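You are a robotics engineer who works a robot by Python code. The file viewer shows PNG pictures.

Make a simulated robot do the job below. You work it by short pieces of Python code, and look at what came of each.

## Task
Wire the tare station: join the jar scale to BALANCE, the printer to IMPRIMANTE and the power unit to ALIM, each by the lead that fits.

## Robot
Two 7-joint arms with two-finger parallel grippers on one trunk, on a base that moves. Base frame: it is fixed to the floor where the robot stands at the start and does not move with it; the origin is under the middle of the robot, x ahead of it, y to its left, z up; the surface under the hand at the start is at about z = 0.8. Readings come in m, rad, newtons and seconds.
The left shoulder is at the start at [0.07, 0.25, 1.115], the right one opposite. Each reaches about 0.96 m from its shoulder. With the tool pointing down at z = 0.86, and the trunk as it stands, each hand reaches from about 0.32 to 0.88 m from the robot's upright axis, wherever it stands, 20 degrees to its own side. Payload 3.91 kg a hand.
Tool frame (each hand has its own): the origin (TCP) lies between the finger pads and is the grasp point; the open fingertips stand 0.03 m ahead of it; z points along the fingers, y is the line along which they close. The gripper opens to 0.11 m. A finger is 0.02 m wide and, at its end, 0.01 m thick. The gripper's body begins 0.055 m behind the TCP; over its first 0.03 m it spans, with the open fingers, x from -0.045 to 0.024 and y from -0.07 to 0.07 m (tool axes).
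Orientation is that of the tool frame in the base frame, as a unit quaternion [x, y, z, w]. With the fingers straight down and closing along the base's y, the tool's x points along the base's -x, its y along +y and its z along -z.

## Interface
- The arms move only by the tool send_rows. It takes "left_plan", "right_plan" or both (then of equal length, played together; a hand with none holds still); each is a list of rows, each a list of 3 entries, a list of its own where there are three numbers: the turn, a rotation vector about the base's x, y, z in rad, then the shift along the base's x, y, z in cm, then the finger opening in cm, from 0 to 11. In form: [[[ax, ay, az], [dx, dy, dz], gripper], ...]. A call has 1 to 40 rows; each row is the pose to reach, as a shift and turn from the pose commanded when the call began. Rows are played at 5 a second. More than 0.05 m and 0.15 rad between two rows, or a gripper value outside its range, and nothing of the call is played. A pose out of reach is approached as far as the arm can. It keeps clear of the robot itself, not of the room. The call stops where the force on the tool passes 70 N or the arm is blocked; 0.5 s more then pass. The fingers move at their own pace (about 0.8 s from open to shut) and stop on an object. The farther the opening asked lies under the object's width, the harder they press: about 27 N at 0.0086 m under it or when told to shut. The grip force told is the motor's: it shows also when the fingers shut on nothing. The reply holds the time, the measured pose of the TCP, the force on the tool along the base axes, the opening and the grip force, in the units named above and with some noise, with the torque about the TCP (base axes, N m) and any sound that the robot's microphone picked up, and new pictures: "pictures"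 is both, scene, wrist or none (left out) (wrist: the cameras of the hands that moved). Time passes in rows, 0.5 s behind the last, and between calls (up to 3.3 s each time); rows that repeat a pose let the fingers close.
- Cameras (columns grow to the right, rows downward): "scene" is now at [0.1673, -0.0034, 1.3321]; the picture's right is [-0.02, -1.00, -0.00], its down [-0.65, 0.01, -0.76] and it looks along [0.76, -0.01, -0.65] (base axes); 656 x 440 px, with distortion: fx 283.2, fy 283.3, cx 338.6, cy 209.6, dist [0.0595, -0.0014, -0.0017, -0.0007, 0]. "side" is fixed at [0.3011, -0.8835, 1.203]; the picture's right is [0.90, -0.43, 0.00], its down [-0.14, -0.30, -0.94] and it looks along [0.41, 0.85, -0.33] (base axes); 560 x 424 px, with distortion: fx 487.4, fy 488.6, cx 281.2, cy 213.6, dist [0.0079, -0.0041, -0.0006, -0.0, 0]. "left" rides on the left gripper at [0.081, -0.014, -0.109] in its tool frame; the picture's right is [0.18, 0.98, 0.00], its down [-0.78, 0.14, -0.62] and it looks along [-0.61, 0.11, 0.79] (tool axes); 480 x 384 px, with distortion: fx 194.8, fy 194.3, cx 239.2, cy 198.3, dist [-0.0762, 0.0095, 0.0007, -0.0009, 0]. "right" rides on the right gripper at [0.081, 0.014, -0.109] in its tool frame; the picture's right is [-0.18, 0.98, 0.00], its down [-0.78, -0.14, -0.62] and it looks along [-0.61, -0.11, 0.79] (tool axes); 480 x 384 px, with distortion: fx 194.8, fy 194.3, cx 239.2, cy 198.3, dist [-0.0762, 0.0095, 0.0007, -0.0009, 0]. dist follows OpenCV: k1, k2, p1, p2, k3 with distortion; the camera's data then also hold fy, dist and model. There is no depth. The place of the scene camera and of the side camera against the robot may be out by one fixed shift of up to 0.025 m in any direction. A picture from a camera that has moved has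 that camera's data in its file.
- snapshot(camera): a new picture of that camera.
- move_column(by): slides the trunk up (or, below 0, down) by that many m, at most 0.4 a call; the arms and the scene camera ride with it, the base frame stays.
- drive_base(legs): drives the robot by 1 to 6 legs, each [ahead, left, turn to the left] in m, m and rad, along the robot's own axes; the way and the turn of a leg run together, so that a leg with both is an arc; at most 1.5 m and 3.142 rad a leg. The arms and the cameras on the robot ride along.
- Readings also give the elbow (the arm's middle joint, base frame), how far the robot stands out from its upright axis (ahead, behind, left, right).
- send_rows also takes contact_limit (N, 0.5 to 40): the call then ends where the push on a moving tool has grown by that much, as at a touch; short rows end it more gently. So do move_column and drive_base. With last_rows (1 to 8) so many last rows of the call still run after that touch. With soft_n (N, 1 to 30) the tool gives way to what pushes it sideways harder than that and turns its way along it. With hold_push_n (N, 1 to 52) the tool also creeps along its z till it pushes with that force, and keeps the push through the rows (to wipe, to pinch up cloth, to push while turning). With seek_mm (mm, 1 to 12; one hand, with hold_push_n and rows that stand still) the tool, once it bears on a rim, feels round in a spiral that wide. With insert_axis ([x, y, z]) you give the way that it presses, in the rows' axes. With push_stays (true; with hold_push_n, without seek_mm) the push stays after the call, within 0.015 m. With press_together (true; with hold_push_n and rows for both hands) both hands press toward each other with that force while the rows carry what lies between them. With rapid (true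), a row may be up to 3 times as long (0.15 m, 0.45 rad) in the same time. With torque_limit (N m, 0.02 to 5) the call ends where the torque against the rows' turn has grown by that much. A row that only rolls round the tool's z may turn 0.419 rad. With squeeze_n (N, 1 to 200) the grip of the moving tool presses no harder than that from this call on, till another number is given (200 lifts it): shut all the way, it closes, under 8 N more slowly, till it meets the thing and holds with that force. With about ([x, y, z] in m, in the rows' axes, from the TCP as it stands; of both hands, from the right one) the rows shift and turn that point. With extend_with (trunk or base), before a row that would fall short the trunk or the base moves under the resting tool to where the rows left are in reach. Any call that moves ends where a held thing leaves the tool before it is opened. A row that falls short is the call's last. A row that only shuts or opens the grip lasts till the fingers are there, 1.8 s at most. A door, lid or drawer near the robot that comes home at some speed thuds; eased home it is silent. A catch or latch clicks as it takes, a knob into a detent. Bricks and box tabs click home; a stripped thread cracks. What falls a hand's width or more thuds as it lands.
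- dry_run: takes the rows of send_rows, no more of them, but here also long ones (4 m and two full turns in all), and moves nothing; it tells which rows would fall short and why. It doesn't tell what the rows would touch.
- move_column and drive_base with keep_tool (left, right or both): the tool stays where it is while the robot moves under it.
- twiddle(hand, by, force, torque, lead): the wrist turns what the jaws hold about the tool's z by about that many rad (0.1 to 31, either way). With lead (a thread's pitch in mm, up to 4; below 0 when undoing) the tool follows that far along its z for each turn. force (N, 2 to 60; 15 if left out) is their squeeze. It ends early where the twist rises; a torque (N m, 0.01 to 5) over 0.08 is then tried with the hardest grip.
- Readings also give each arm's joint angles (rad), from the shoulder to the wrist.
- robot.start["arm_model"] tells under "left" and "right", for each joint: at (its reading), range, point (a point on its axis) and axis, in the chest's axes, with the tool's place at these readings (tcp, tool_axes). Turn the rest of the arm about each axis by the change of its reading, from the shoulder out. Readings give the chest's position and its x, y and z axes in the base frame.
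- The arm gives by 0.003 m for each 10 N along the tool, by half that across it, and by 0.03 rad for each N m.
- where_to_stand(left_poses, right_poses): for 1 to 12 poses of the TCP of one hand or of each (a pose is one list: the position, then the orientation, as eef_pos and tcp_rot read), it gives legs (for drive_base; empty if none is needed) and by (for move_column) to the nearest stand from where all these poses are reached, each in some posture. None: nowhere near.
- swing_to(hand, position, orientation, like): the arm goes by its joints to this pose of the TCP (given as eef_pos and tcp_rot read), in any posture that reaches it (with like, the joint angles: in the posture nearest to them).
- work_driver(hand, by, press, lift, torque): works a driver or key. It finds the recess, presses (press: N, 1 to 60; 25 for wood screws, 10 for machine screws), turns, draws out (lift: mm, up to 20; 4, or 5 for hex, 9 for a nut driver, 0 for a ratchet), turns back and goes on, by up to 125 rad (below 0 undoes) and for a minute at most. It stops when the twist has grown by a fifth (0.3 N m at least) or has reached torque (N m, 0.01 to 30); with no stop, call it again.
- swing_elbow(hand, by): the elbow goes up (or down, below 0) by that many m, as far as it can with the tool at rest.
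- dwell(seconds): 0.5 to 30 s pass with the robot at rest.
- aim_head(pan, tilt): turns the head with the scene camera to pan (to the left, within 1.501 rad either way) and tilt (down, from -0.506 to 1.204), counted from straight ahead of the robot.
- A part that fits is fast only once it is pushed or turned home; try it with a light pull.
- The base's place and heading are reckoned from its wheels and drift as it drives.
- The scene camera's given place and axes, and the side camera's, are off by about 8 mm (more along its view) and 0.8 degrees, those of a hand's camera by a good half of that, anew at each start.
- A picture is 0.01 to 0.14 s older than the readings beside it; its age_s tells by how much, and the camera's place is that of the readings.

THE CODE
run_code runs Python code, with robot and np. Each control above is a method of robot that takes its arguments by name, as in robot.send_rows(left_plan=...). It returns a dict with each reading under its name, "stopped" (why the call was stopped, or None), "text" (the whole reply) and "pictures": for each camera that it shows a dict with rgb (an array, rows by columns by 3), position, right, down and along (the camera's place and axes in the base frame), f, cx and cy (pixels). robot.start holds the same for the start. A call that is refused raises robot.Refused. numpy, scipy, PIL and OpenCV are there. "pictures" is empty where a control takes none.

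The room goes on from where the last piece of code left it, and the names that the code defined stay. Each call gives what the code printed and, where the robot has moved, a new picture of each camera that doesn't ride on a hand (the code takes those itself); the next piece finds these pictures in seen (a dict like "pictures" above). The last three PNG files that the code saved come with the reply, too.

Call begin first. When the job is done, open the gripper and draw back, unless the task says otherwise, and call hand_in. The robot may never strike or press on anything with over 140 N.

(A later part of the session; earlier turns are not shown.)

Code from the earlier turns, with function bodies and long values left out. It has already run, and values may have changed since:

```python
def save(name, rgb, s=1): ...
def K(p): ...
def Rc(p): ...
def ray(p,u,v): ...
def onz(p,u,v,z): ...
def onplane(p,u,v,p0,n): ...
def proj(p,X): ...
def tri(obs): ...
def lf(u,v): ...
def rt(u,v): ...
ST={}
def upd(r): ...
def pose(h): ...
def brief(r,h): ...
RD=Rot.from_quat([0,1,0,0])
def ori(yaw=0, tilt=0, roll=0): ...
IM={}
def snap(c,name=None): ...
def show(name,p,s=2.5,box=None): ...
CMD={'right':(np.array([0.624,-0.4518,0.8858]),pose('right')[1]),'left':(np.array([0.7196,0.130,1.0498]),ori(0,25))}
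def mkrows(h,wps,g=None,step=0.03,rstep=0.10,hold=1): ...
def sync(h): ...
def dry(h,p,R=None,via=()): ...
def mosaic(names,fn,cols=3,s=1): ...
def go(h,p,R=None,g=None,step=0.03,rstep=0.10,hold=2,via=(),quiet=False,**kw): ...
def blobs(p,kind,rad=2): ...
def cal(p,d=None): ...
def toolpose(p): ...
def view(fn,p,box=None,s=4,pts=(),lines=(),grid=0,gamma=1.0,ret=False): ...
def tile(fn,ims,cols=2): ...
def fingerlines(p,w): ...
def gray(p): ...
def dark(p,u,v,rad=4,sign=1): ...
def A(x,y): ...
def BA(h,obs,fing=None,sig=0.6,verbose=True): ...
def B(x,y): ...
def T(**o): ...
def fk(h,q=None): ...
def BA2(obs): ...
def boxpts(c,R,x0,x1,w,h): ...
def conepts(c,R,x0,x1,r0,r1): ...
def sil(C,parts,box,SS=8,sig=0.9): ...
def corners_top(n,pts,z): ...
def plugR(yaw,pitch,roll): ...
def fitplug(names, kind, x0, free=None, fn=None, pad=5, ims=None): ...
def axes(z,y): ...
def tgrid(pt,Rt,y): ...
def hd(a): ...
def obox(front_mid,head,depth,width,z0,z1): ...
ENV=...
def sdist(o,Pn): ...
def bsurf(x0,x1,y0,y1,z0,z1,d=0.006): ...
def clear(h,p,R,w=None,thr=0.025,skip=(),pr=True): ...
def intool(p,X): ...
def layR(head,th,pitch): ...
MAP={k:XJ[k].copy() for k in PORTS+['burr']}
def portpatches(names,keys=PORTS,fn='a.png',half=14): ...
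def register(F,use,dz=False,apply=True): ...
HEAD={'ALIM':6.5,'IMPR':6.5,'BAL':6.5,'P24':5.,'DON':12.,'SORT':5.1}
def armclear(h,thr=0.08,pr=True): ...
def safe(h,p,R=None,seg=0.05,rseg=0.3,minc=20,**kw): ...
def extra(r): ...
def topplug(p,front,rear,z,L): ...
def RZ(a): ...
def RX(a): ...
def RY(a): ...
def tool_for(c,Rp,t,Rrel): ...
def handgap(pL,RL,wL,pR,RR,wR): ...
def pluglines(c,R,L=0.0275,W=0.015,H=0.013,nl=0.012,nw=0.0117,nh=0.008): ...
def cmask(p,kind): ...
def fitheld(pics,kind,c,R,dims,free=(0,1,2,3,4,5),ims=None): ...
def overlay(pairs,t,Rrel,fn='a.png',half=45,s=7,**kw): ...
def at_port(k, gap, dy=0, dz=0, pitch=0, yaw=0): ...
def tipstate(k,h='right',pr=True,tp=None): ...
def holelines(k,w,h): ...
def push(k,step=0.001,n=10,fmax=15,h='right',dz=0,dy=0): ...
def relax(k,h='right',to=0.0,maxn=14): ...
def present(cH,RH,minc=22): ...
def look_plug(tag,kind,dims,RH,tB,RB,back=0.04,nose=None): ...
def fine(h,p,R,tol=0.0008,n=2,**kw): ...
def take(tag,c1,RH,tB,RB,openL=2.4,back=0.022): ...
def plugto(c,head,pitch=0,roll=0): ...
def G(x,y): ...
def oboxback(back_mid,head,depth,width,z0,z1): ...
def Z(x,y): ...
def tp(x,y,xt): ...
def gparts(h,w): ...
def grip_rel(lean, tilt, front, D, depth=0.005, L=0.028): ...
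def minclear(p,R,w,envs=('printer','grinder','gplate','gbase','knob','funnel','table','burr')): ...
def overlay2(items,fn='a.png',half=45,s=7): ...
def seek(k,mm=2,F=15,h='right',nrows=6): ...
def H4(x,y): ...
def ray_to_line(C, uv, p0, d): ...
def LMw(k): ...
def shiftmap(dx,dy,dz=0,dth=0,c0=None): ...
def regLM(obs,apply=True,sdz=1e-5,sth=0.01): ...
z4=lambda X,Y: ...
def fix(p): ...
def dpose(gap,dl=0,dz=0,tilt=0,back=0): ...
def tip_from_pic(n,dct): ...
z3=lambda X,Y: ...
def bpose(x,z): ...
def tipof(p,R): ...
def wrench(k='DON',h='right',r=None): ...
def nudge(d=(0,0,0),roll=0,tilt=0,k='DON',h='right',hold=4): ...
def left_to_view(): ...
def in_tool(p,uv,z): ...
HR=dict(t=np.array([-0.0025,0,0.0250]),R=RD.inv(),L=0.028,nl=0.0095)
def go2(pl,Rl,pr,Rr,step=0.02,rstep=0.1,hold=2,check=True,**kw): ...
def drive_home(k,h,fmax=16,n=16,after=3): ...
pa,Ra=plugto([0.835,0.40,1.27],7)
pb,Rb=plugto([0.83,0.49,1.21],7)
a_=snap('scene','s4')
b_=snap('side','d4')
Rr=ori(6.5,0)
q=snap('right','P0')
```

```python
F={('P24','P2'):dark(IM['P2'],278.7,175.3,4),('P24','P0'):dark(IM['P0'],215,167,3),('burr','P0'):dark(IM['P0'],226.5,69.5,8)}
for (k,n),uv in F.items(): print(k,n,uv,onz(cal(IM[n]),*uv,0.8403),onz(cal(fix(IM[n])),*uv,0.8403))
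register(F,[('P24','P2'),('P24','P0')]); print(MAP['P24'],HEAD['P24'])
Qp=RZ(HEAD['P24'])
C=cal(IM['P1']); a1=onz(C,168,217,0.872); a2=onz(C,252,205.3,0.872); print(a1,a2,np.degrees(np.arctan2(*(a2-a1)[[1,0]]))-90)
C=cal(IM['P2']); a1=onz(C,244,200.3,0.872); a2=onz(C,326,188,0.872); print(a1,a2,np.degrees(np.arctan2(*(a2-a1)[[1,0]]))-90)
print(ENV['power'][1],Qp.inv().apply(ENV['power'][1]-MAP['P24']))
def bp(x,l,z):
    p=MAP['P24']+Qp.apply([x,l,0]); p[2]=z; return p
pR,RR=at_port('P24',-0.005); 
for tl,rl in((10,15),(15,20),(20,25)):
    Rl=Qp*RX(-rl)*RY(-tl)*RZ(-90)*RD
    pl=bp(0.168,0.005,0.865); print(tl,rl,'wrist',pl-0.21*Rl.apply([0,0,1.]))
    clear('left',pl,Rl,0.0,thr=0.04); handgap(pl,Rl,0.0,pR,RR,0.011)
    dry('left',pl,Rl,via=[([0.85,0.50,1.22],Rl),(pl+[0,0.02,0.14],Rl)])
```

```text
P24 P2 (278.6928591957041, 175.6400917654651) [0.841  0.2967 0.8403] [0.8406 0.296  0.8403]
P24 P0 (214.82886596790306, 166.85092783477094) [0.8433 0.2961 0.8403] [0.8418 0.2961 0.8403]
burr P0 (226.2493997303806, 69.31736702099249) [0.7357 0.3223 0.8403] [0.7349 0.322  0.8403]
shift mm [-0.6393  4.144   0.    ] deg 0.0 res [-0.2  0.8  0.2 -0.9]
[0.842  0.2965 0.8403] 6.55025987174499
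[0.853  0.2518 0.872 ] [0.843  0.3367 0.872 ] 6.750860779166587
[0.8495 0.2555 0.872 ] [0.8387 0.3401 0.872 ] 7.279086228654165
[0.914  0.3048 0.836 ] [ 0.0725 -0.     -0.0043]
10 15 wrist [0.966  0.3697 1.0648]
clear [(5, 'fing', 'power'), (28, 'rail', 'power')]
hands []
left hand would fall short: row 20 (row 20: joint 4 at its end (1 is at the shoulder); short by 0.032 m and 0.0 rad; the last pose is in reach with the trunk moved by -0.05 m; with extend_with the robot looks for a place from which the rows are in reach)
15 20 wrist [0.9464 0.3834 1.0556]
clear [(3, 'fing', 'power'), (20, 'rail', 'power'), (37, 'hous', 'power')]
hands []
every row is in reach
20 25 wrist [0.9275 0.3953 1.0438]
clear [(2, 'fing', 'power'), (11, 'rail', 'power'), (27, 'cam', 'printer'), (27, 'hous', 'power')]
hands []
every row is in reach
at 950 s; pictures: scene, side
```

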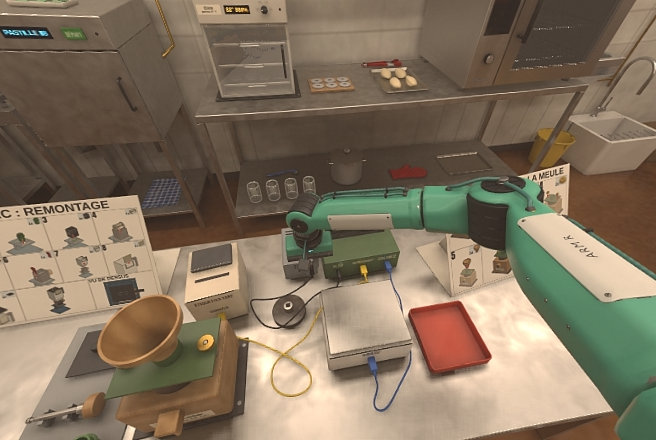

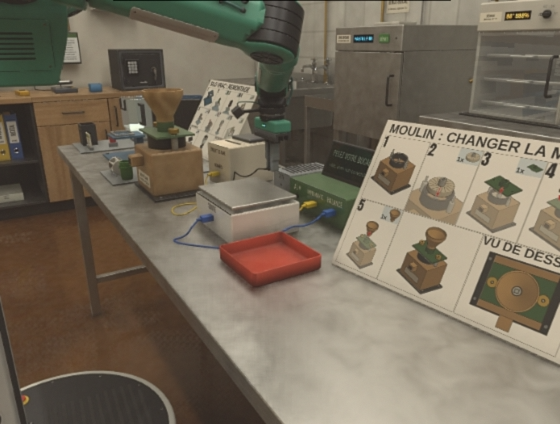

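```python
HEAD['P24']=6.8; Qp=RZ(6.8); MAP['P24'][0]=0.8413
HELD=dict(t=HR['t'].copy(),R=(RX(12)*RD).inv(),L=0.028,nl=0.0095)
p,R=at_port('P24',0.007); clear('right',p,R,0.011,thr=0.04); clear('right',*at_port('P24',-0.0095),0.011,thr=0.04)
go('right',p+[0,0,0.05],R,step=0.012,hold=0,quiet=True)
go('right',p+[0,0,0.01],R,step=0.008,hold=0,contact_limit=3)
fine('right',p,R,step=0.005); tipstate('P24'); armclear('right')
q=snap('right','P3'); pt,Rt=toolpose(q); view('a.png',q,(220,160,275,230),13,pts=[MAP['P24'],tipof(pt,Rt)],grid=5,gamma=0.6); view('b.png',q,s=2)
```

```text
clear [(23, 'fing', 'power'), (25, 'rail', 'term'), (32, 'fing', 'table'), (38, 'fing', 'burr'), (40, 'rail', 'power')]
clear [(6, 'fing', 'power'), (25, 'rail', 'term'), (32, 'fing', 'table'), (39, 'rail', 'power')]
right pos [0.8066 0.2872 0.8741] err mm [-2.5 -0.3 -0.7] deg [-0.   0.1 -0.3] F [0.3, 0.1, -0.1] T [0.02, 0.03, 0.01] w 0.0107 gf 27.4 el [0.64, -0.0588, 1.1879] q [ 1.19  0.19 -1.71  1.2   1.4  -1.07  0.97]
right fine err [-1.9 -0.3  1.9] [-0.2  0.1  0.1] F [0.2, -0.4, -0.3]
tip rel port mm [-9.  -0.   1.9] rpy [-0.2  0.1  0.1] F port axes [ 0.2 -0.4 -0.3]
arm right []
at 956 s; pictures: scene, side, a.png, b.png
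```

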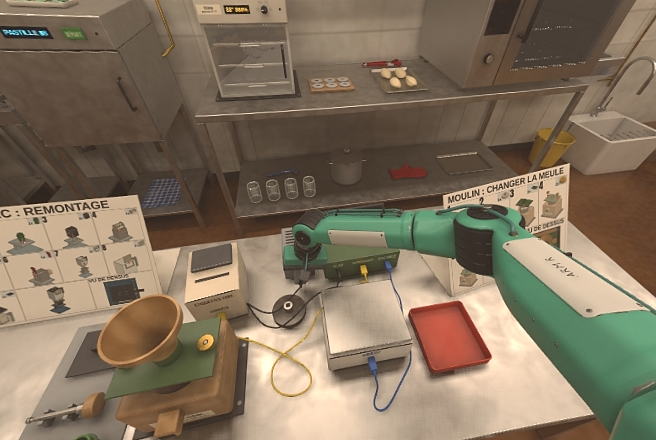

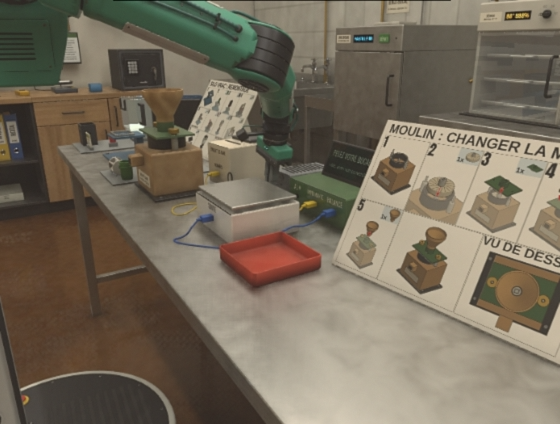

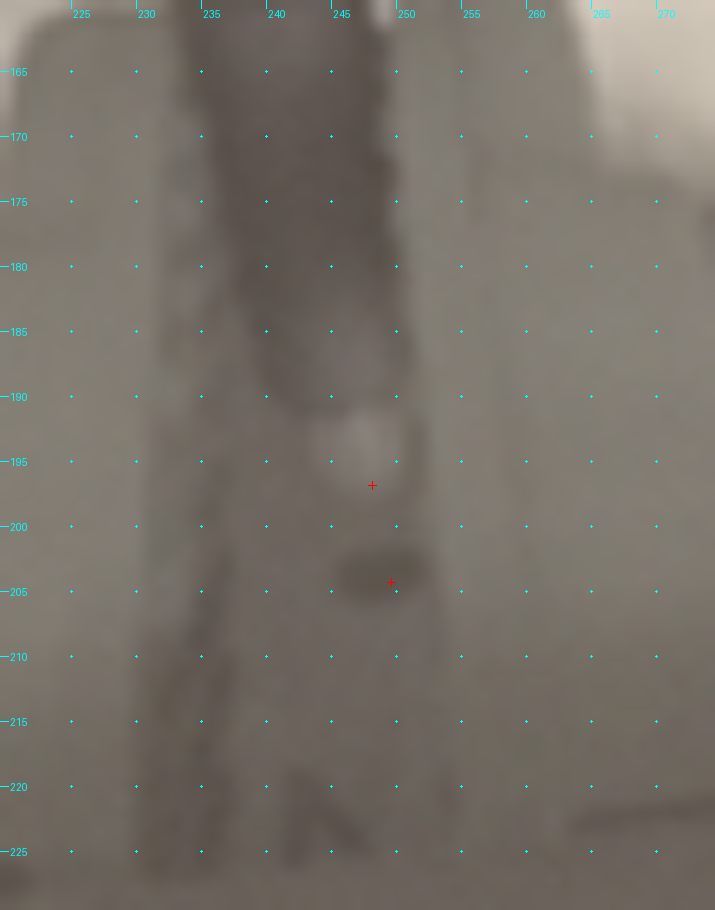

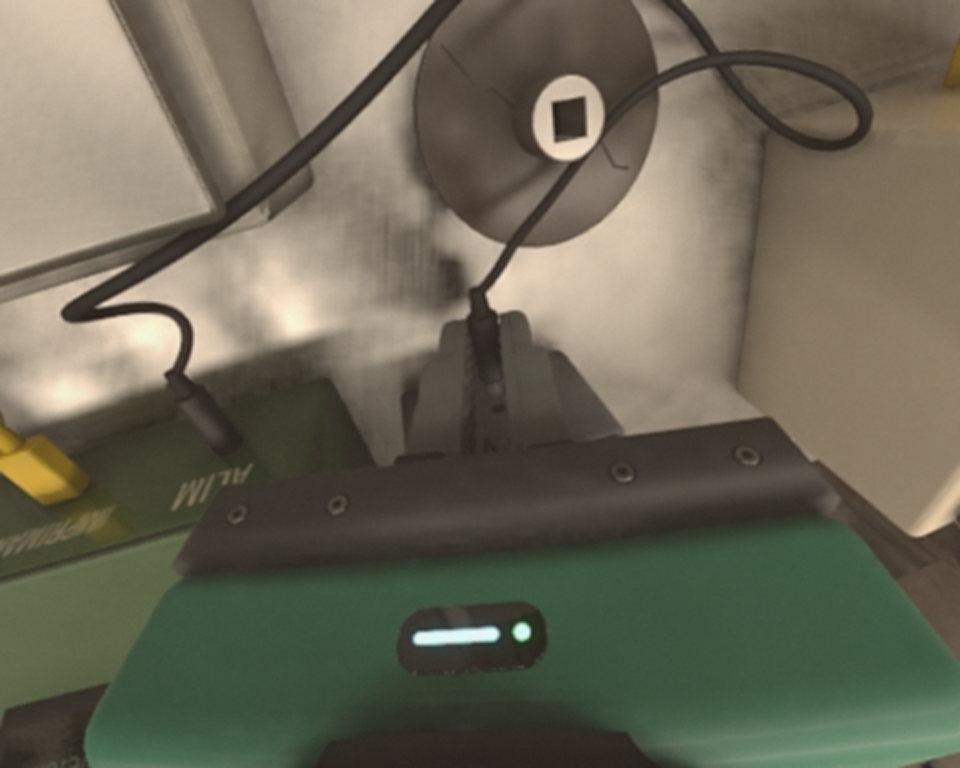

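```python
Rl=Qp*RX(-20)*RY(-15)*RZ(-90)*RD
def armgap():
    a,_=fk('left'); b,_=fk('right'); t=np.linspace(0,1,15)
    def S(P): return np.vstack([np.c_[P[i]+np.outer(t,P[j]-P[i]),r0+(r1-r0)*t] for i,j,r0,r1 in((1,3,.07,.07),(3,4,.07,.052),(4,5,.052,.058))]+[np.c_[P[5]+np.outer(t*0.55,P[7]-P[5]),0.058+0*t]])
    A,B=S(a),S(b); D_=np.linalg.norm(A[:,None,:3]-B[None,:,:3],axis=2)-A[:,None,3]-B[None,:,3]; print('arm gap mm',round(D_.min()*1000)); return D_.min()
go('left',*CMD['left'],g=0.0,hold=0,quiet=True)
safe('left',[0.85,0.55,1.22],Rl,seg=0.1,rseg=0.5); armgap()
safe('left',[0.97,0.43,1.08],Rl,seg=0.08); armgap()
safe('left',bp(0.175,0.025,0.98),Rl,seg=0.06); armgap()
q=snap('left','P4'); view('a.png',q,s=2,grid=20,lines=[[bp(0.145,-0.045,0.872),bp(0.145,0.045,0.872),bp(0.145,0.045,0.80)]])
```

```text
left pos [0.8513 0.5494 1.2181] err mm [ 1.3 -0.6 -1.9] deg [-0.2  0.4 -0.2] F [-0.7, 0.0, -0.1] T [-0.06, 0.03, 0.01] w 0.0001 gf 21.4 el [0.4899, 0.796, 1.2893] q [ 1.36  0.92 -1.12  1.62  1.53 -1.44 -0.78]
arm left []
arm gap mm 293
left pos [0.9714 0.4312 1.0786] err mm [ 1.4  1.2 -1.4] deg [-0.2  0.  -0. ] F [-0.2, -0.9, 0.0] T [-0.02, -0.02, 0.01] w 0.0001 gf 21.1 el [0.5847, 0.6681, 1.2359] q [ 1.26  0.5  -1.22  1.17  1.35 -1.22 -0.86]
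arm left []
arm gap mm 153
left pos [1.0124 0.3448 0.981 ] err mm [0.3 2.7 1. ] deg [-0.2  0.  -0. ] F [-0.2, 0.4, 0.0] T [-0.03, -0.01, -0.01] w 0.0001 gf 21.2 el [0.6149, 0.5581, 1.1966] q [ 1.2   0.2  -1.24  0.78  1.28 -1.06 -0.97]
arm left [(37, 'fore', 'funnel'), (37, 'upper', 'funnel'), (70, 'fore2', 'funnel')]
arm gap mm 96
at 969 s; pictures: scene, side, a.png
```

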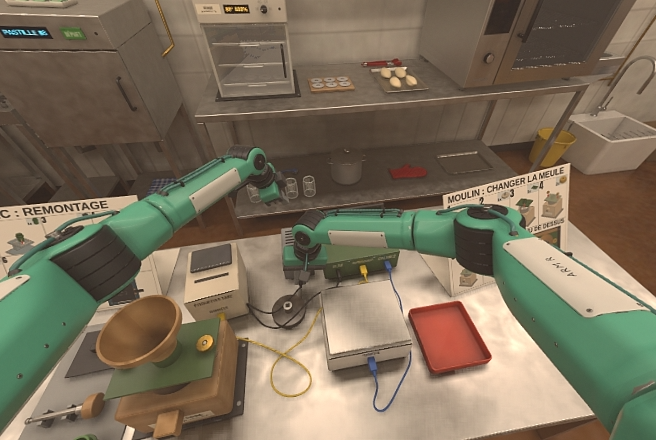

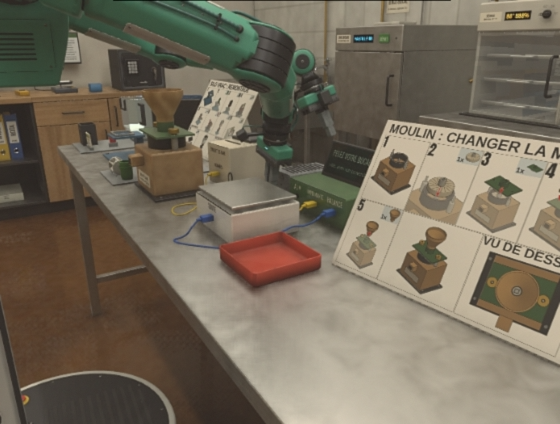

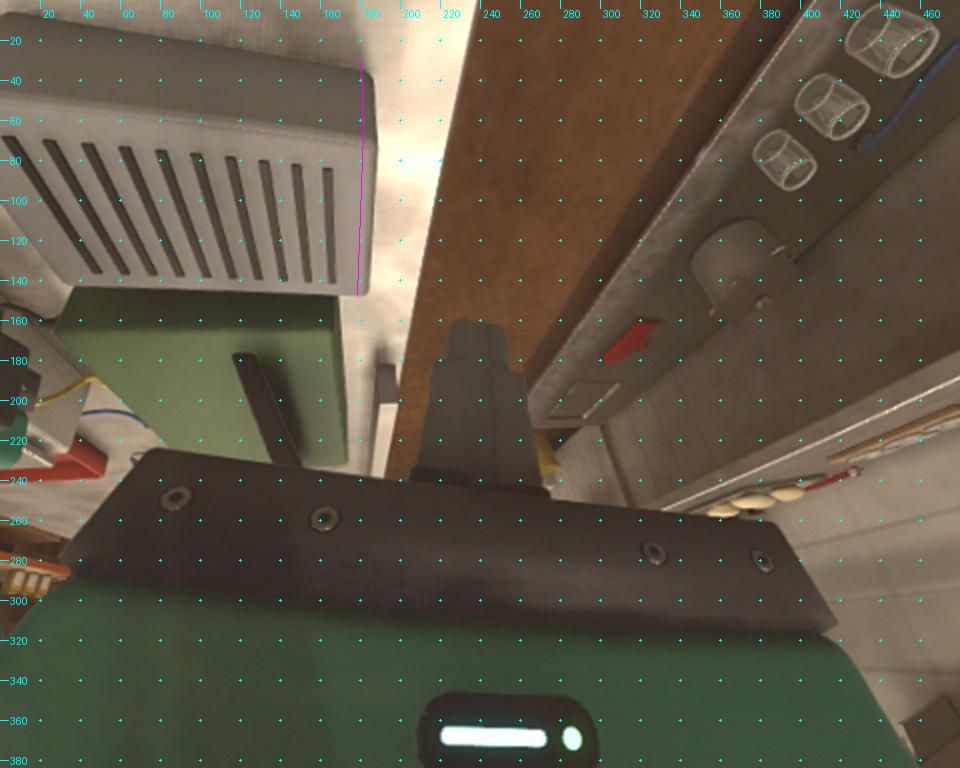

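```python
C=cal(IM['P4']); print([(Qp.inv().apply(onz(C,*uv,0.870)-MAP['P24'])*1000).round(1) for uv in((189,73),(185,146))])
o=ENV['power']; ENV['power']=('box',bp(0.075,0,0.836),Qp,np.array([0.075,0.045,0.036]))
r=upd(robot.swing_elbow(hand='left',by=0.10)); extra(r); print(ST['left_elbow'],ST['left_joint angles']); armclear('left'); armgap()
sync('left')
safe('left',bp(0.182,0.012,0.92),Rl,seg=0.03,minc=25); armgap()
```

```text
[array([151.4,  39.4,  29.7]), array([152.2, -45.1,  29.7])]
[0.6386, 0.5458, 1.3041] [1.517, 0.171, -2.115, 0.784, 2.128, -0.735, -1.019]
arm left []
arm gap mm 96
left pos [1.0202 0.3294 0.9203] err mm [-0.4 -0.6  0.3] deg [ 0.3  0.1 -0.1] F [-0.6, 0.0, 0.5] T [0.02, -0.04, 0.0] w 0.0001 gf 21.1 el [0.6379, 0.5031, 1.2467] q [ 1.36  0.06 -2.07  0.53  2.14 -0.74 -1.14]
arm left []
arm gap mm 85
at 974 s; pictures: scene, side
```

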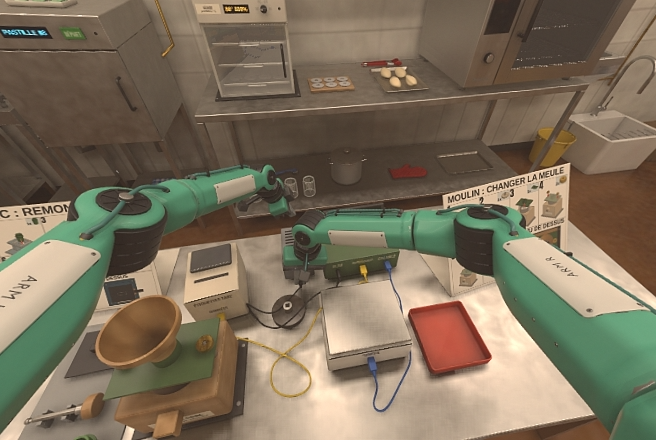

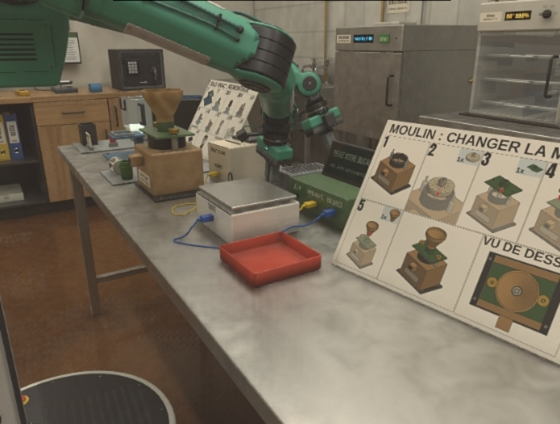

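```python
pl=bp(0.177,0.0,0.873); clear('left',pl,Rl,0.0,thr=0.04); dry('left',pl,Rl)
safe('left',pl,Rl,seg=0.025,minc=25,contact_limit=4); armgap()
r=go('left',bp(0.160,0.0,0.873),Rl,step=0.0015,hold=1,contact_limit=1.5); armclear('left'); armgap()
print((Qp.inv().apply(pose('left')[0]-MAP['P24'])*1000).round(1))
r=upd(robot.dwell(seconds=0.6)); wrench('P24')
q=snap('right','P5'); pt,Rt=toolpose(q); view('a.png',q,(220,160,275,230),11,pts=[MAP['P24'],tipof(pt,Rt)],grid=5,gamma=0.6)
view('b.png',snap('left','P6'),s=2)
```

```text
clear [(9, 'fing', 'power'), (28, 'rail', 'power')]
every row is in reach
left pos [1.0172 0.3157 0.8722] err mm [ 0.1 -1.8 -0.8] deg [ 0.3  0.2 -0.1] F [0.3, -0.4, 0.8] T [0.01, -0.01, 0.04] w 0.0001 gf 21.4 el [0.6238, 0.4445, 1.1948] q [ 1.23 -0.09 -2.04  0.22  2.22 -0.79 -1.32]
arm left [(35, 'fore', 'funnel'), (36, 'upper', 'funnel'), (76, 'fore2', 'funnel')]
arm gap mm 51
RESYNC stopped in row 9 (left hand): the force on the tool changed by as much as was asked; the commanded pose now lies on the row's line, as far along as the tool got [0.0053 0.0001 0.0001] [ 0.006   0.003  -0.0009]
left pos [1.0055 0.3156 0.8731] err mm [5.3 0.1 0.1] deg [ 0.3  0.2 -0.1] F [0.6, 0.0, 1.1] T [0.0, 0.02, -0.03] w 0.0001 gf 21.2 el [0.6333, 0.479, 1.2165] q [ 1.29  0.01 -2.09  0.46  2.17 -0.7  -1.18]
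  >> stopped in row 9 (left hand): the force on the tool changed by as much as was asked; the commanded pose now lies on the row's line, as far along as the tool got
arm left [(47, 'fore', 'funnel'), (53, 'upper', 'funnel'), (76, 'fore2', 'funnel')]
arm gap mm 57
[165.3  -0.5  32.8]
tip [-8.4 -0.2  0.1] rpy [-0.   0.2  0.1] F [-0.6  0.4 -0.5] Ttip [-0.012  0.014 -0.002] w 0.0107 L [0.4 1.  1. ]
at 980 s; pictures: scene, side, a.png, b.png
```

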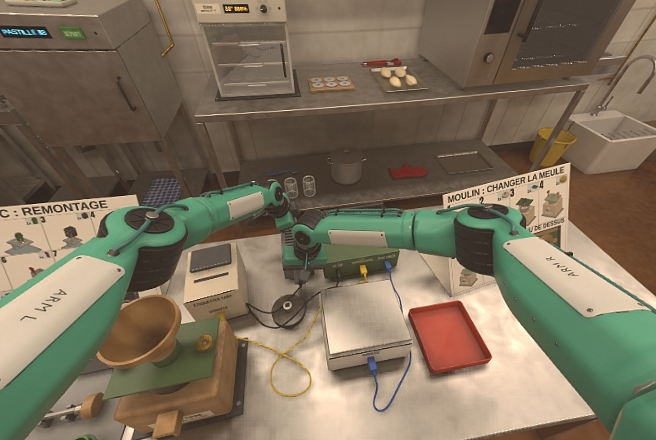

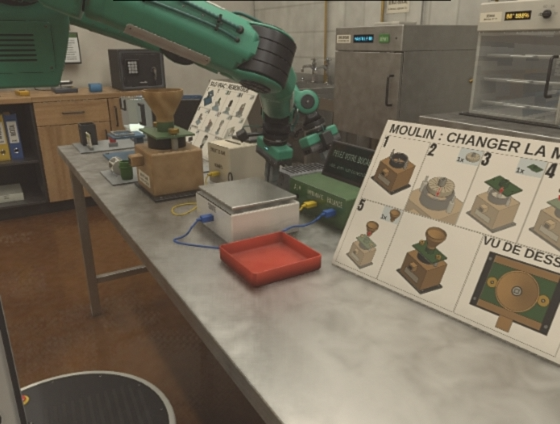

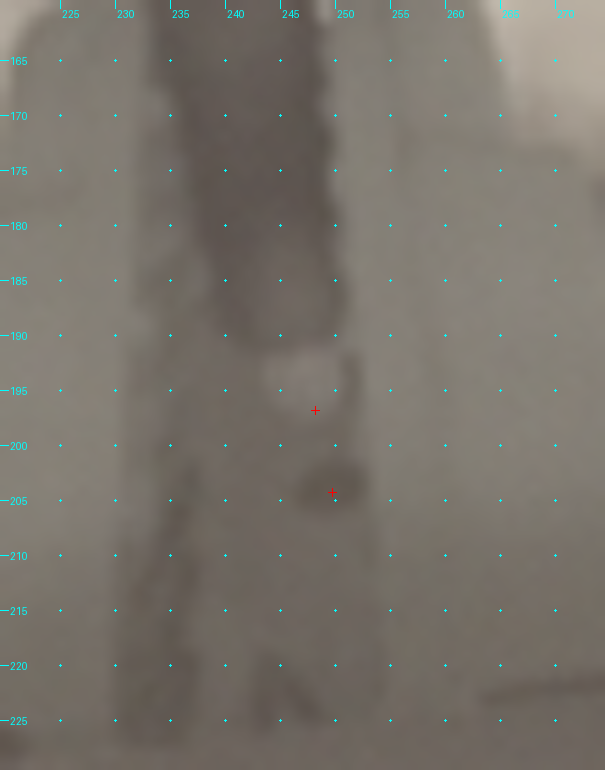

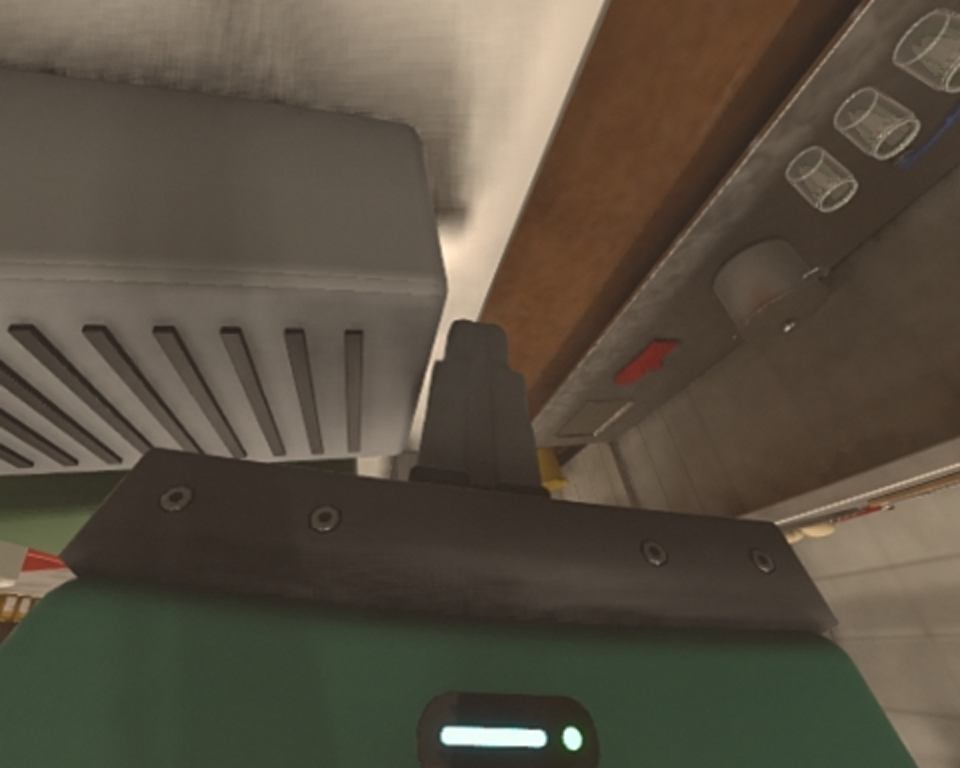

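```python
F,Tq=nudge(d=(4,0.8,0),k='P24',hold=2)
for i in range(12):
    F,Tq=nudge(d=(1,0,0),k='P24',hold=2)
    if abs(F[0])>4.5 or np.hypot(F[1],F[2])>4: break
q=snap('right','P7'); pt,Rt=toolpose(q); view('a.png',q,(220,160,275,230),11,pts=[MAP['P24'],tipof(pt,Rt)],grid=5,gamma=0.6); armclear('left'); armclear('right'); armgap()
```

```text
tip [-4.6  0.3  1.3] rpy [-0.   0.2  0.1] F [-0.3 -0.3  0.1] Ttip [ 0.039 -0.07  -0.025] w 0.0107 L [0.4 1.1 0.3]
tip [-3.9  0.8  0.5] rpy [-0.   0.2  0.1] F [-0.4  0.1 -0.1] Ttip [ 0.01   0.017 -0.016] w 0.0107 L [1.4 0.6 0.4]
tip [-2.9  1.5  0. ] rpy [-0.   0.2  0.1] F [-0.2  0.7  0. ] Ttip [-0.019 -0.015 -0.02 ] w 0.0107 L [ 0.   0.3 -0.4]
tip [-1.6  1.2 -0.6] rpy [-0.   0.2  0.1] F [-0.5 -0.4 -0.6] Ttip [ 0.022 -0.048  0.039] w 0.0107 L [ 1.4 -0.3 -0.1]
tip [-1.7  1.2 -0.6] rpy [-0.   0.2  0.1] F [-0.3  0.1 -0.2] Ttip [-0.01   0.009 -0.005] w 0.0107 L [ 1.4  0.7 -0.3]
tip [0.  0.8 1. ] rpy [-0.   0.2  0.1] F [-0.2 -0.4 -1.3] Ttip [-0.015 -0.046  0.018] w 0.0107 L [ 1.4 -0.9  1. ]
tip [ 1.7  2.5 -0.4] rpy [-0.   0.2  0.1] F [ 0.2  0.1 -0.6] Ttip [ 0.009 -0.031 -0.021] w 0.0107 L [ 0.2 -0.   0.1]
tip [1.9 1.8 0.6] rpy [-0.   0.2  0.1] F [-0.4 -0.3 -0.7] Ttip [ 0.051 -0.024 -0.006] w 0.0107 L [0.8 0.4 0.5]
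tip [1.9 1.8 0.6] rpy [-0.   0.2  0.1] F [ 0.1 -0.   0.1] Ttip [-0.011 -0.004  0.051] w 0.0107 L [ 0.8 -0.3  0.5]
tip [ 3.1  1.3 -2. ] rpy [-0.1  0.3  0.3] F [-3.1 -2.3 -2.3] Ttip [ 0.017 -0.049 -0.018] w 0.0107 L [ 0.7  0.2 -0.1]
tip [ 4.1  0.9 -0.3] rpy [-0.1  0.3  0.3] F [-3.4 -3.  -0.8] Ttip [0.016 0.045 0.04 ] w 0.0107 L [ 0.7  0.2 -0.2]
tip [ 4.   0.9 -0.4] rpy [-0.   0.4  0.4] F [-3.4 -1.1 -2.1] Ttip [-0.006 -0.001 -0.019] w 0.0107 L [ 0.9 -0.   0.3]
tip [ 4.4  0.9 -0.4] rpy [-0.1  0.4  0.4] F [-5.4 -2.3 -0.9] Ttip [-0.023 -0.016 -0.   ] w 0.0107 L [ 2.9  0.5 -0.2]
arm left [(47, 'fore', 'funnel'), (52, 'upper', 'funnel'), (75, 'fore2', 'funnel')]
arm right []
arm gap mm 46
at 990 s; pictures: scene, side, a.png
```

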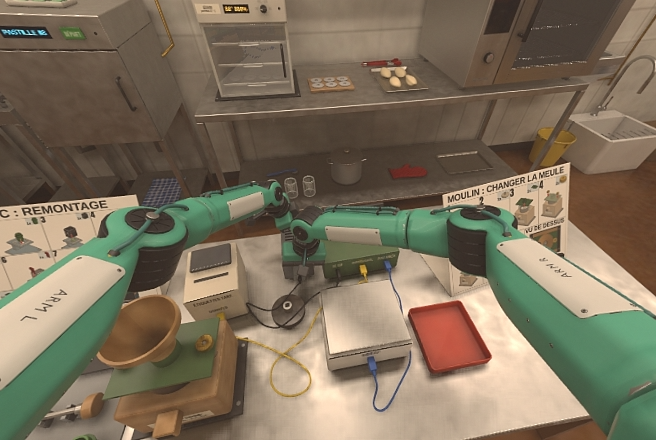

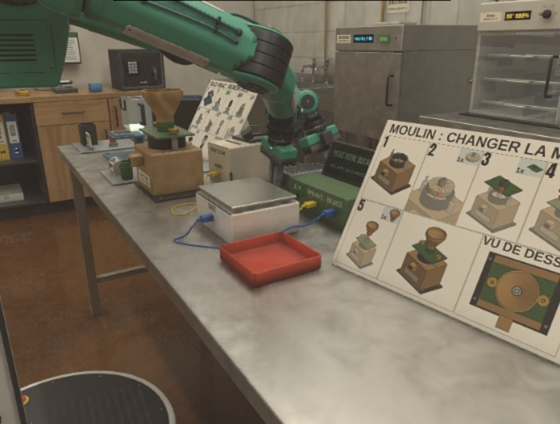

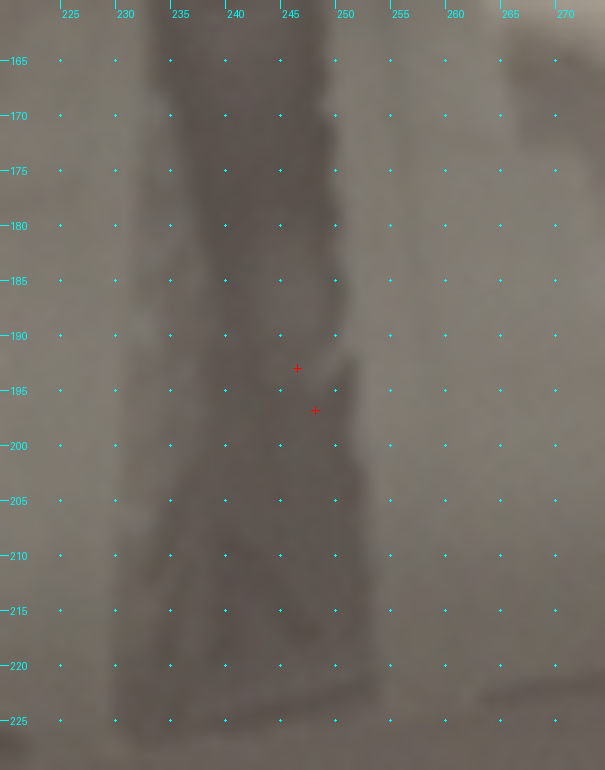

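```python
print(drive_home('P24','right',n=18)); armclear('left'); armclear('right'); armgap()
```

```text
tip [ 4.4  0.9 -0.4] rpy [-0.1  0.4  0.4] F [-5.4 -2.3 -0.9] Ttip [-0.023 -0.016 -0.   ] w 0.0107 L [ 2.9  0.5 -0.2]
tip [ 6.   1.1 -0.7] rpy [-0.1  0.5  0.5] F [-5.4  0.  -1.9] Ttip [-0.008  0.01  -0.07 ] w 0.0107 L [ 1.9 -0.4 -0.3]
tip [ 5.3  2.  -0.5] rpy [-0.4  0.5  0.4] F [-8.4 -1.3 -1. ] Ttip [ 0.009 -0.049 -0.01 ] w 0.0107 L [ 1.7  0.8 -0.3]
tip [ 5.8  2.  -0.5] rpy [-0.2  0.6  0.4] F [-8.9 -0.4 -0.2] Ttip [-0.04   0.012  0.004] w 0.0107 L [ 3.2 -1.4 -0.4]
tip [ 7.   1.7 -1. ] rpy [-0.1  0.9  0.4] F [-10.7  -2.2  -0.2] Ttip [0.05  0.011 0.03 ] w 0.0107 L [ 3.5  0.2 -0.9]
tip [ 7.2  1.8 -1. ] rpy [-0.1  1.   0.6] F [-11.7  -0.3  -0.4] Ttip [-0.035 -0.005 -0.045] w 0.0107 L [ 2.8 -0.6 -0.6]
  >> heard: snap
tip [10.1  1.6 -1.8] rpy [-0.1  0.7  0.4] F [-8.9 -1.4 -1.9] Ttip [ 0.001 -0.033  0.027] w 0.0107 L [ 2.7 -0.1 -0.1]
tip [10.3  1.7 -1.8] rpy [0.  0.7 0.5] F [-9.  -0.1 -1.1] Ttip [ 0.018 -0.01   0.025] w 0.0107 L [ 2.5 -0.2 -0.2]
tip [11.2  0.7 -1.6] rpy [-0.1  0.8  0.5] F [-9.9  0.2 -1.3] Ttip [ 0.004 -0.019  0.002] w 0.0107 L [ 3.2 -0.8 -0.5]
tip [11.3  0.8 -1.6] rpy [-0.2  1.   0.6] F [-13.   -0.6  -0.3] Ttip [-0.023 -0.064 -0.045] w 0.0107 L [ 3.1 -0.4 -0.9]
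tip [11.8  1.5 -2.2] rpy [-0.2  1.   0.6] F [-14.6  -1.6   0.5] Ttip [-0.01  -0.063 -0.038] w 0.0107 L [4.2 0.3 0.1]
RESYNC None [-0.0079  0.0011 -0.0009] [-0.0057  0.0164  0.0098]
tip [11.8  1.5 -2.2] rpy [-0.2  1.   0.6] F [-15.2  -2.7   2.6] Ttip [-0.006 -0.054  0.018] w 0.0107 L [5.4 0.7 0.2]
tip [13.   1.5 -1.7] rpy [-0.2  1.   0.4] F [-15.9  -1.6   1. ] Ttip [ 0.015 -0.036 -0.013] w 0.0107 L [5.8 0.  1.2]
tip [13.7  1.  -0.2] rpy [-0.1  1.1  0.6] F [-18.   -0.9   0.6] Ttip [-0.039 -0.075 -0.025] w 0.0107 L [ 6.9 -0.   2. ]
5
arm left [(48, 'fore', 'funnel'), (54, 'upper', 'funnel'), (77, 'fore2', 'funnel')]
arm right [(74, 'fore2', 'screen')]
arm gap mm 42
at 1000 s; pictures: scene, side
```

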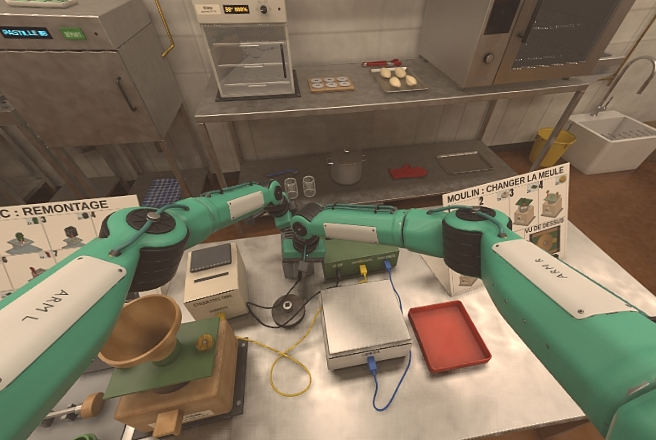

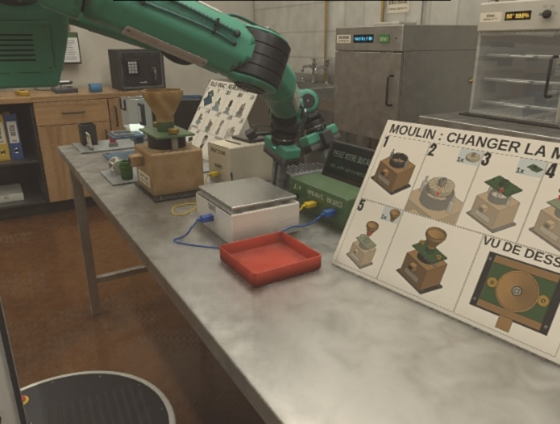

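```python
F,Tq=wrench('P24')
for i in range(14):
    F,Tq=nudge(d=(-2.0 if F[0]<-6 else -0.8,0,0),k='P24',hold=2)
    if F[0]>2.2: break
F,Tq=nudge(d=(1.0,0,0),k='P24',hold=2)
go('right',*CMD['right'],g=2.4,hold=2,quiet=True)
sync('right'); p,R=CMD['right']; zt=R.apply([0,0,1.])
r=go('right',p-0.02*zt-hd(6.8)*0.002,R,step=0.006,hold=0,contact_limit=3)
r=go('right',p-0.06*zt-hd(6.8)*0.02+[0,-0.02,0],R,step=0.015,hold=3); armclear('right'); armgap()
q=snap('right','P8'); view('a.png',q,(60,0,420,240),4,gamma=0.7)
```

```text
tip [13.7  1.  -0.2] rpy [-0.1  1.1  0.6] F [-18.   -0.9   0.6] Ttip [-0.039 -0.075 -0.025] w 0.0107 L [ 6.9 -0.   2. ]
tip [13.7  1.1 -0.2] rpy [0.  0.8 0.5] F [-12.2  -0.6  -0.7] Ttip [-0.002 -0.066  0.028] w 0.0107 L [4.7 0.2 3.7]
tip [13.7  1.  -0.2] rpy [-0.1  0.6  0.5] F [-7.2 -0.2 -1.6] Ttip [ 0.041 -0.061  0.025] w 0.0107 L [4.  1.3 3.4]
tip [13.7  0.9 -0.2] rpy [-0.   0.4  0.4] F [-1.2  2.6 -2.1] Ttip [-0.042 -0.004 -0.013] w 0.0107 L [5.1 0.2 3.7]
tip [13.6  1.  -0.1] rpy [0.1 0.3 0.4] F [ 1.7  2.  -3.1] Ttip [0.005 0.026 0.017] w 0.0107 L [4.1 0.8 2.8]
tip [13.7  1.  -0.1] rpy [0.2 0.2 0.4] F [ 4.3  2.7 -3.4] Ttip [-0.008  0.011 -0.017] w 0.0107 L [3.3 0.6 2.3]
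tip [13.7  1.  -0.1] rpy [0.1 0.2 0.4] F [ 1.4  2.7 -2.5] Ttip [-0.034  0.029 -0.041] w 0.0107 L [3.4 0.8 3.4]
right pos [0.8278 0.2834 0.8844] err mm [-0.6 -2.7  1.7] deg [0. 0. 0.] F [-0.2, -0.1, -0.1] T [0.01, 0.02, 0.0] w 0.0238 gf 0.0 el [0.6475, -0.0595, 1.1903] q [ 1.2   0.18 -1.69  1.15  1.44 -1.09  0.91]
right pos [0.8111 0.2534 0.9241] err mm [-0.6 -2.3  2.3] deg [ 0.1  0.  -0. ] F [0.5, 0.6, -0.6] T [-0.01, 0.01, -0.04] w 0.0238 gf 0.1 el [0.6467, -0.1039, 1.2141] q [ 1.26  0.29 -1.69  1.34  1.44 -1.13  0.98]
arm right []
arm gap mm 74
at 1008 s; pictures: scene, side, a.png
```

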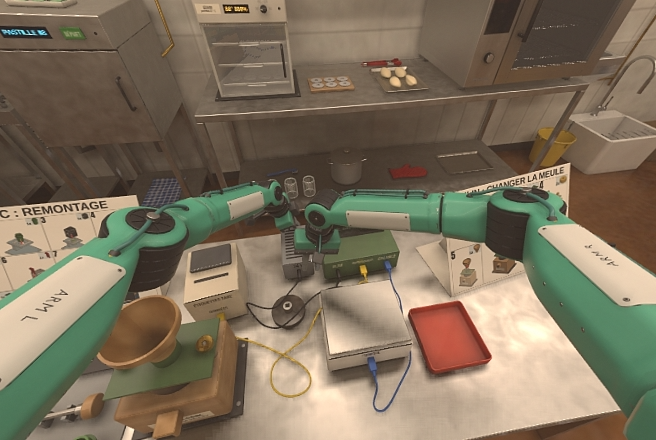

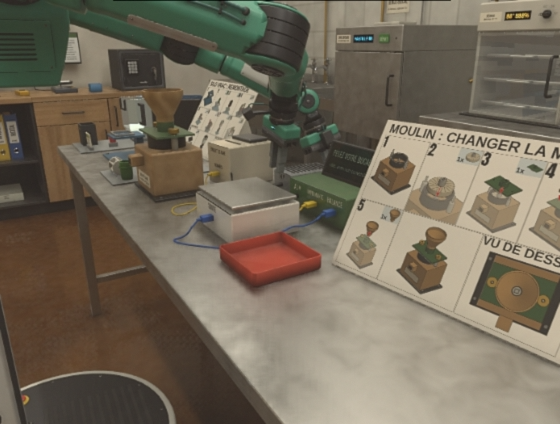

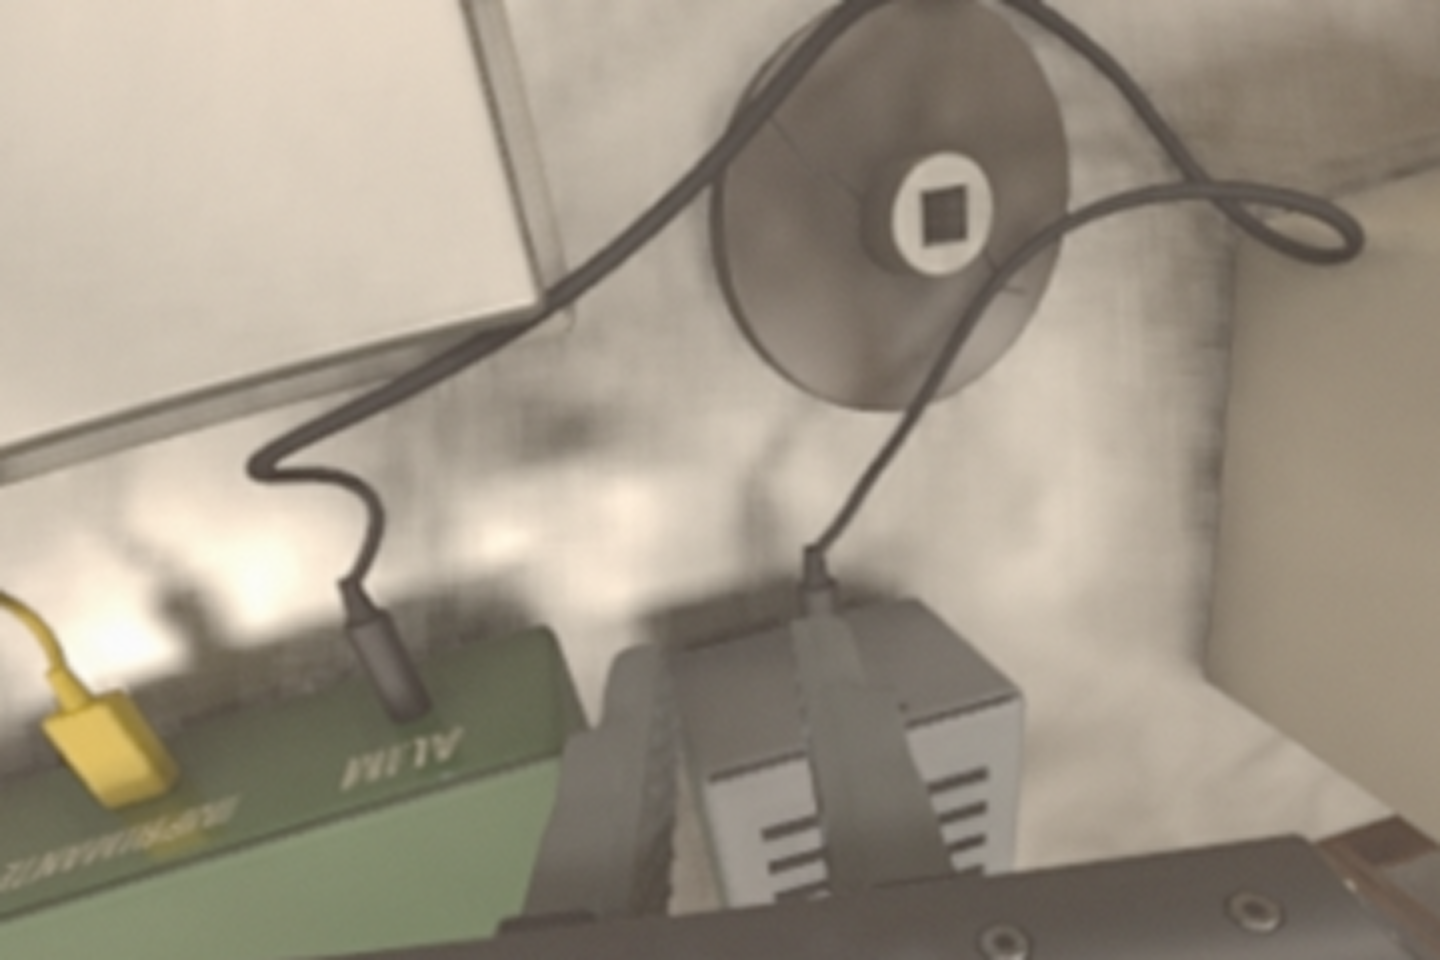

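```python
sync('left'); p,R=CMD['left']
go('left',p+hd(6.8)*0.004+[0,0,0.012],R,step=0.005,hold=0)
safe('left',p+hd(6.8)*0.002+[0,0.03,0.11],R,seg=0.035,minc=25); armgap()
safe('left',[0.90,0.52,1.16],R,seg=0.08)
safe('left',[0.70,0.62,1.28],ori(-20,0),seg=0.1,rseg=0.4)
go('right',[0.835,0.235,0.925],ori(6.8,0),g=5.0,step=0.012,hold=0,quiet=True)
go('right',[0.84,0.31,0.925],ori(6.8,0),g=6.0,step=0.012,hold=4); armclear('right')
q=snap('right','P9'); u,v=proj(cal(q),MAP['P24']); view('a.png',q,(u-45,v-55,u+45,v+30),10,gamma=0.6,grid=10); view('b.png',q,s=2)
b_=snap('side','d5'); view('c.png',b_,(190,130,350,240),8,gamma=0.8)
```

```text
left pos [1.0087 0.3172 0.8849] err mm [-3.2 -0.8  0.3] deg [0.1 0.1 0.2] F [0.2, 0.2, -0.1] T [0.0, -0.02, -0.02] w 0.0001 gf 21.5 el [0.6329, 0.4818, 1.2219] q [ 1.3   0.01 -2.08  0.47  2.16 -0.71 -1.17]
left pos [1.0083 0.3472 0.9812] err mm [-1.6 -0.5 -1.4] deg [0.1 0.1 0.2] F [-0.7, -0.2, 0.1] T [-0.03, 0.01, 0.0] w 0.0001 gf 21.6 el [0.6432, 0.5538, 1.3076] q [ 1.53  0.19 -2.13  0.82  2.11 -0.72 -1.  ]
arm left []
arm gap mm 106
left pos [0.898  0.5199 1.1616] err mm [-2.  -0.1  1.6] deg [-0.1 -0.1  0. ] F [0.1, -0.5, -1.3] T [-0.01, -0.02, -0.02] w 0.0001 gf 21.2 el [0.5262, 0.7489, 1.4374] q [ 1.93  0.75 -2.14  1.49  1.98 -0.86 -0.9 ]
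arm left []
left pos [0.6983 0.6196 1.2804] err mm [-1.7 -0.4  0.4] deg [ 0.1 -0.   0.3] F [0.2, -0.4, 0.1] T [-0.04, -0.02, -0.02] w 0.0001 gf 20.8 el [0.3887, 0.8293, 1.4744] q [ 2.33  1.08 -2.17  1.9   1.91 -1.55  0.32]
arm left []
right pos [0.84   0.3072 0.9271] err mm [ 0.  -2.8  2.1] deg [-0.1  0.1  0.1] F [1.5, 0.5, 0.5] T [0.01, 0.0, -0.03] w 0.0597 gf 0.1 el [0.658, -0.002, 1.2274] q [ 1.3   0.04 -1.74  1.05  1.42 -1.28  0.98]
arm right []
at 1026 s; pictures: scene, side, a.png, b.png, c.png
```

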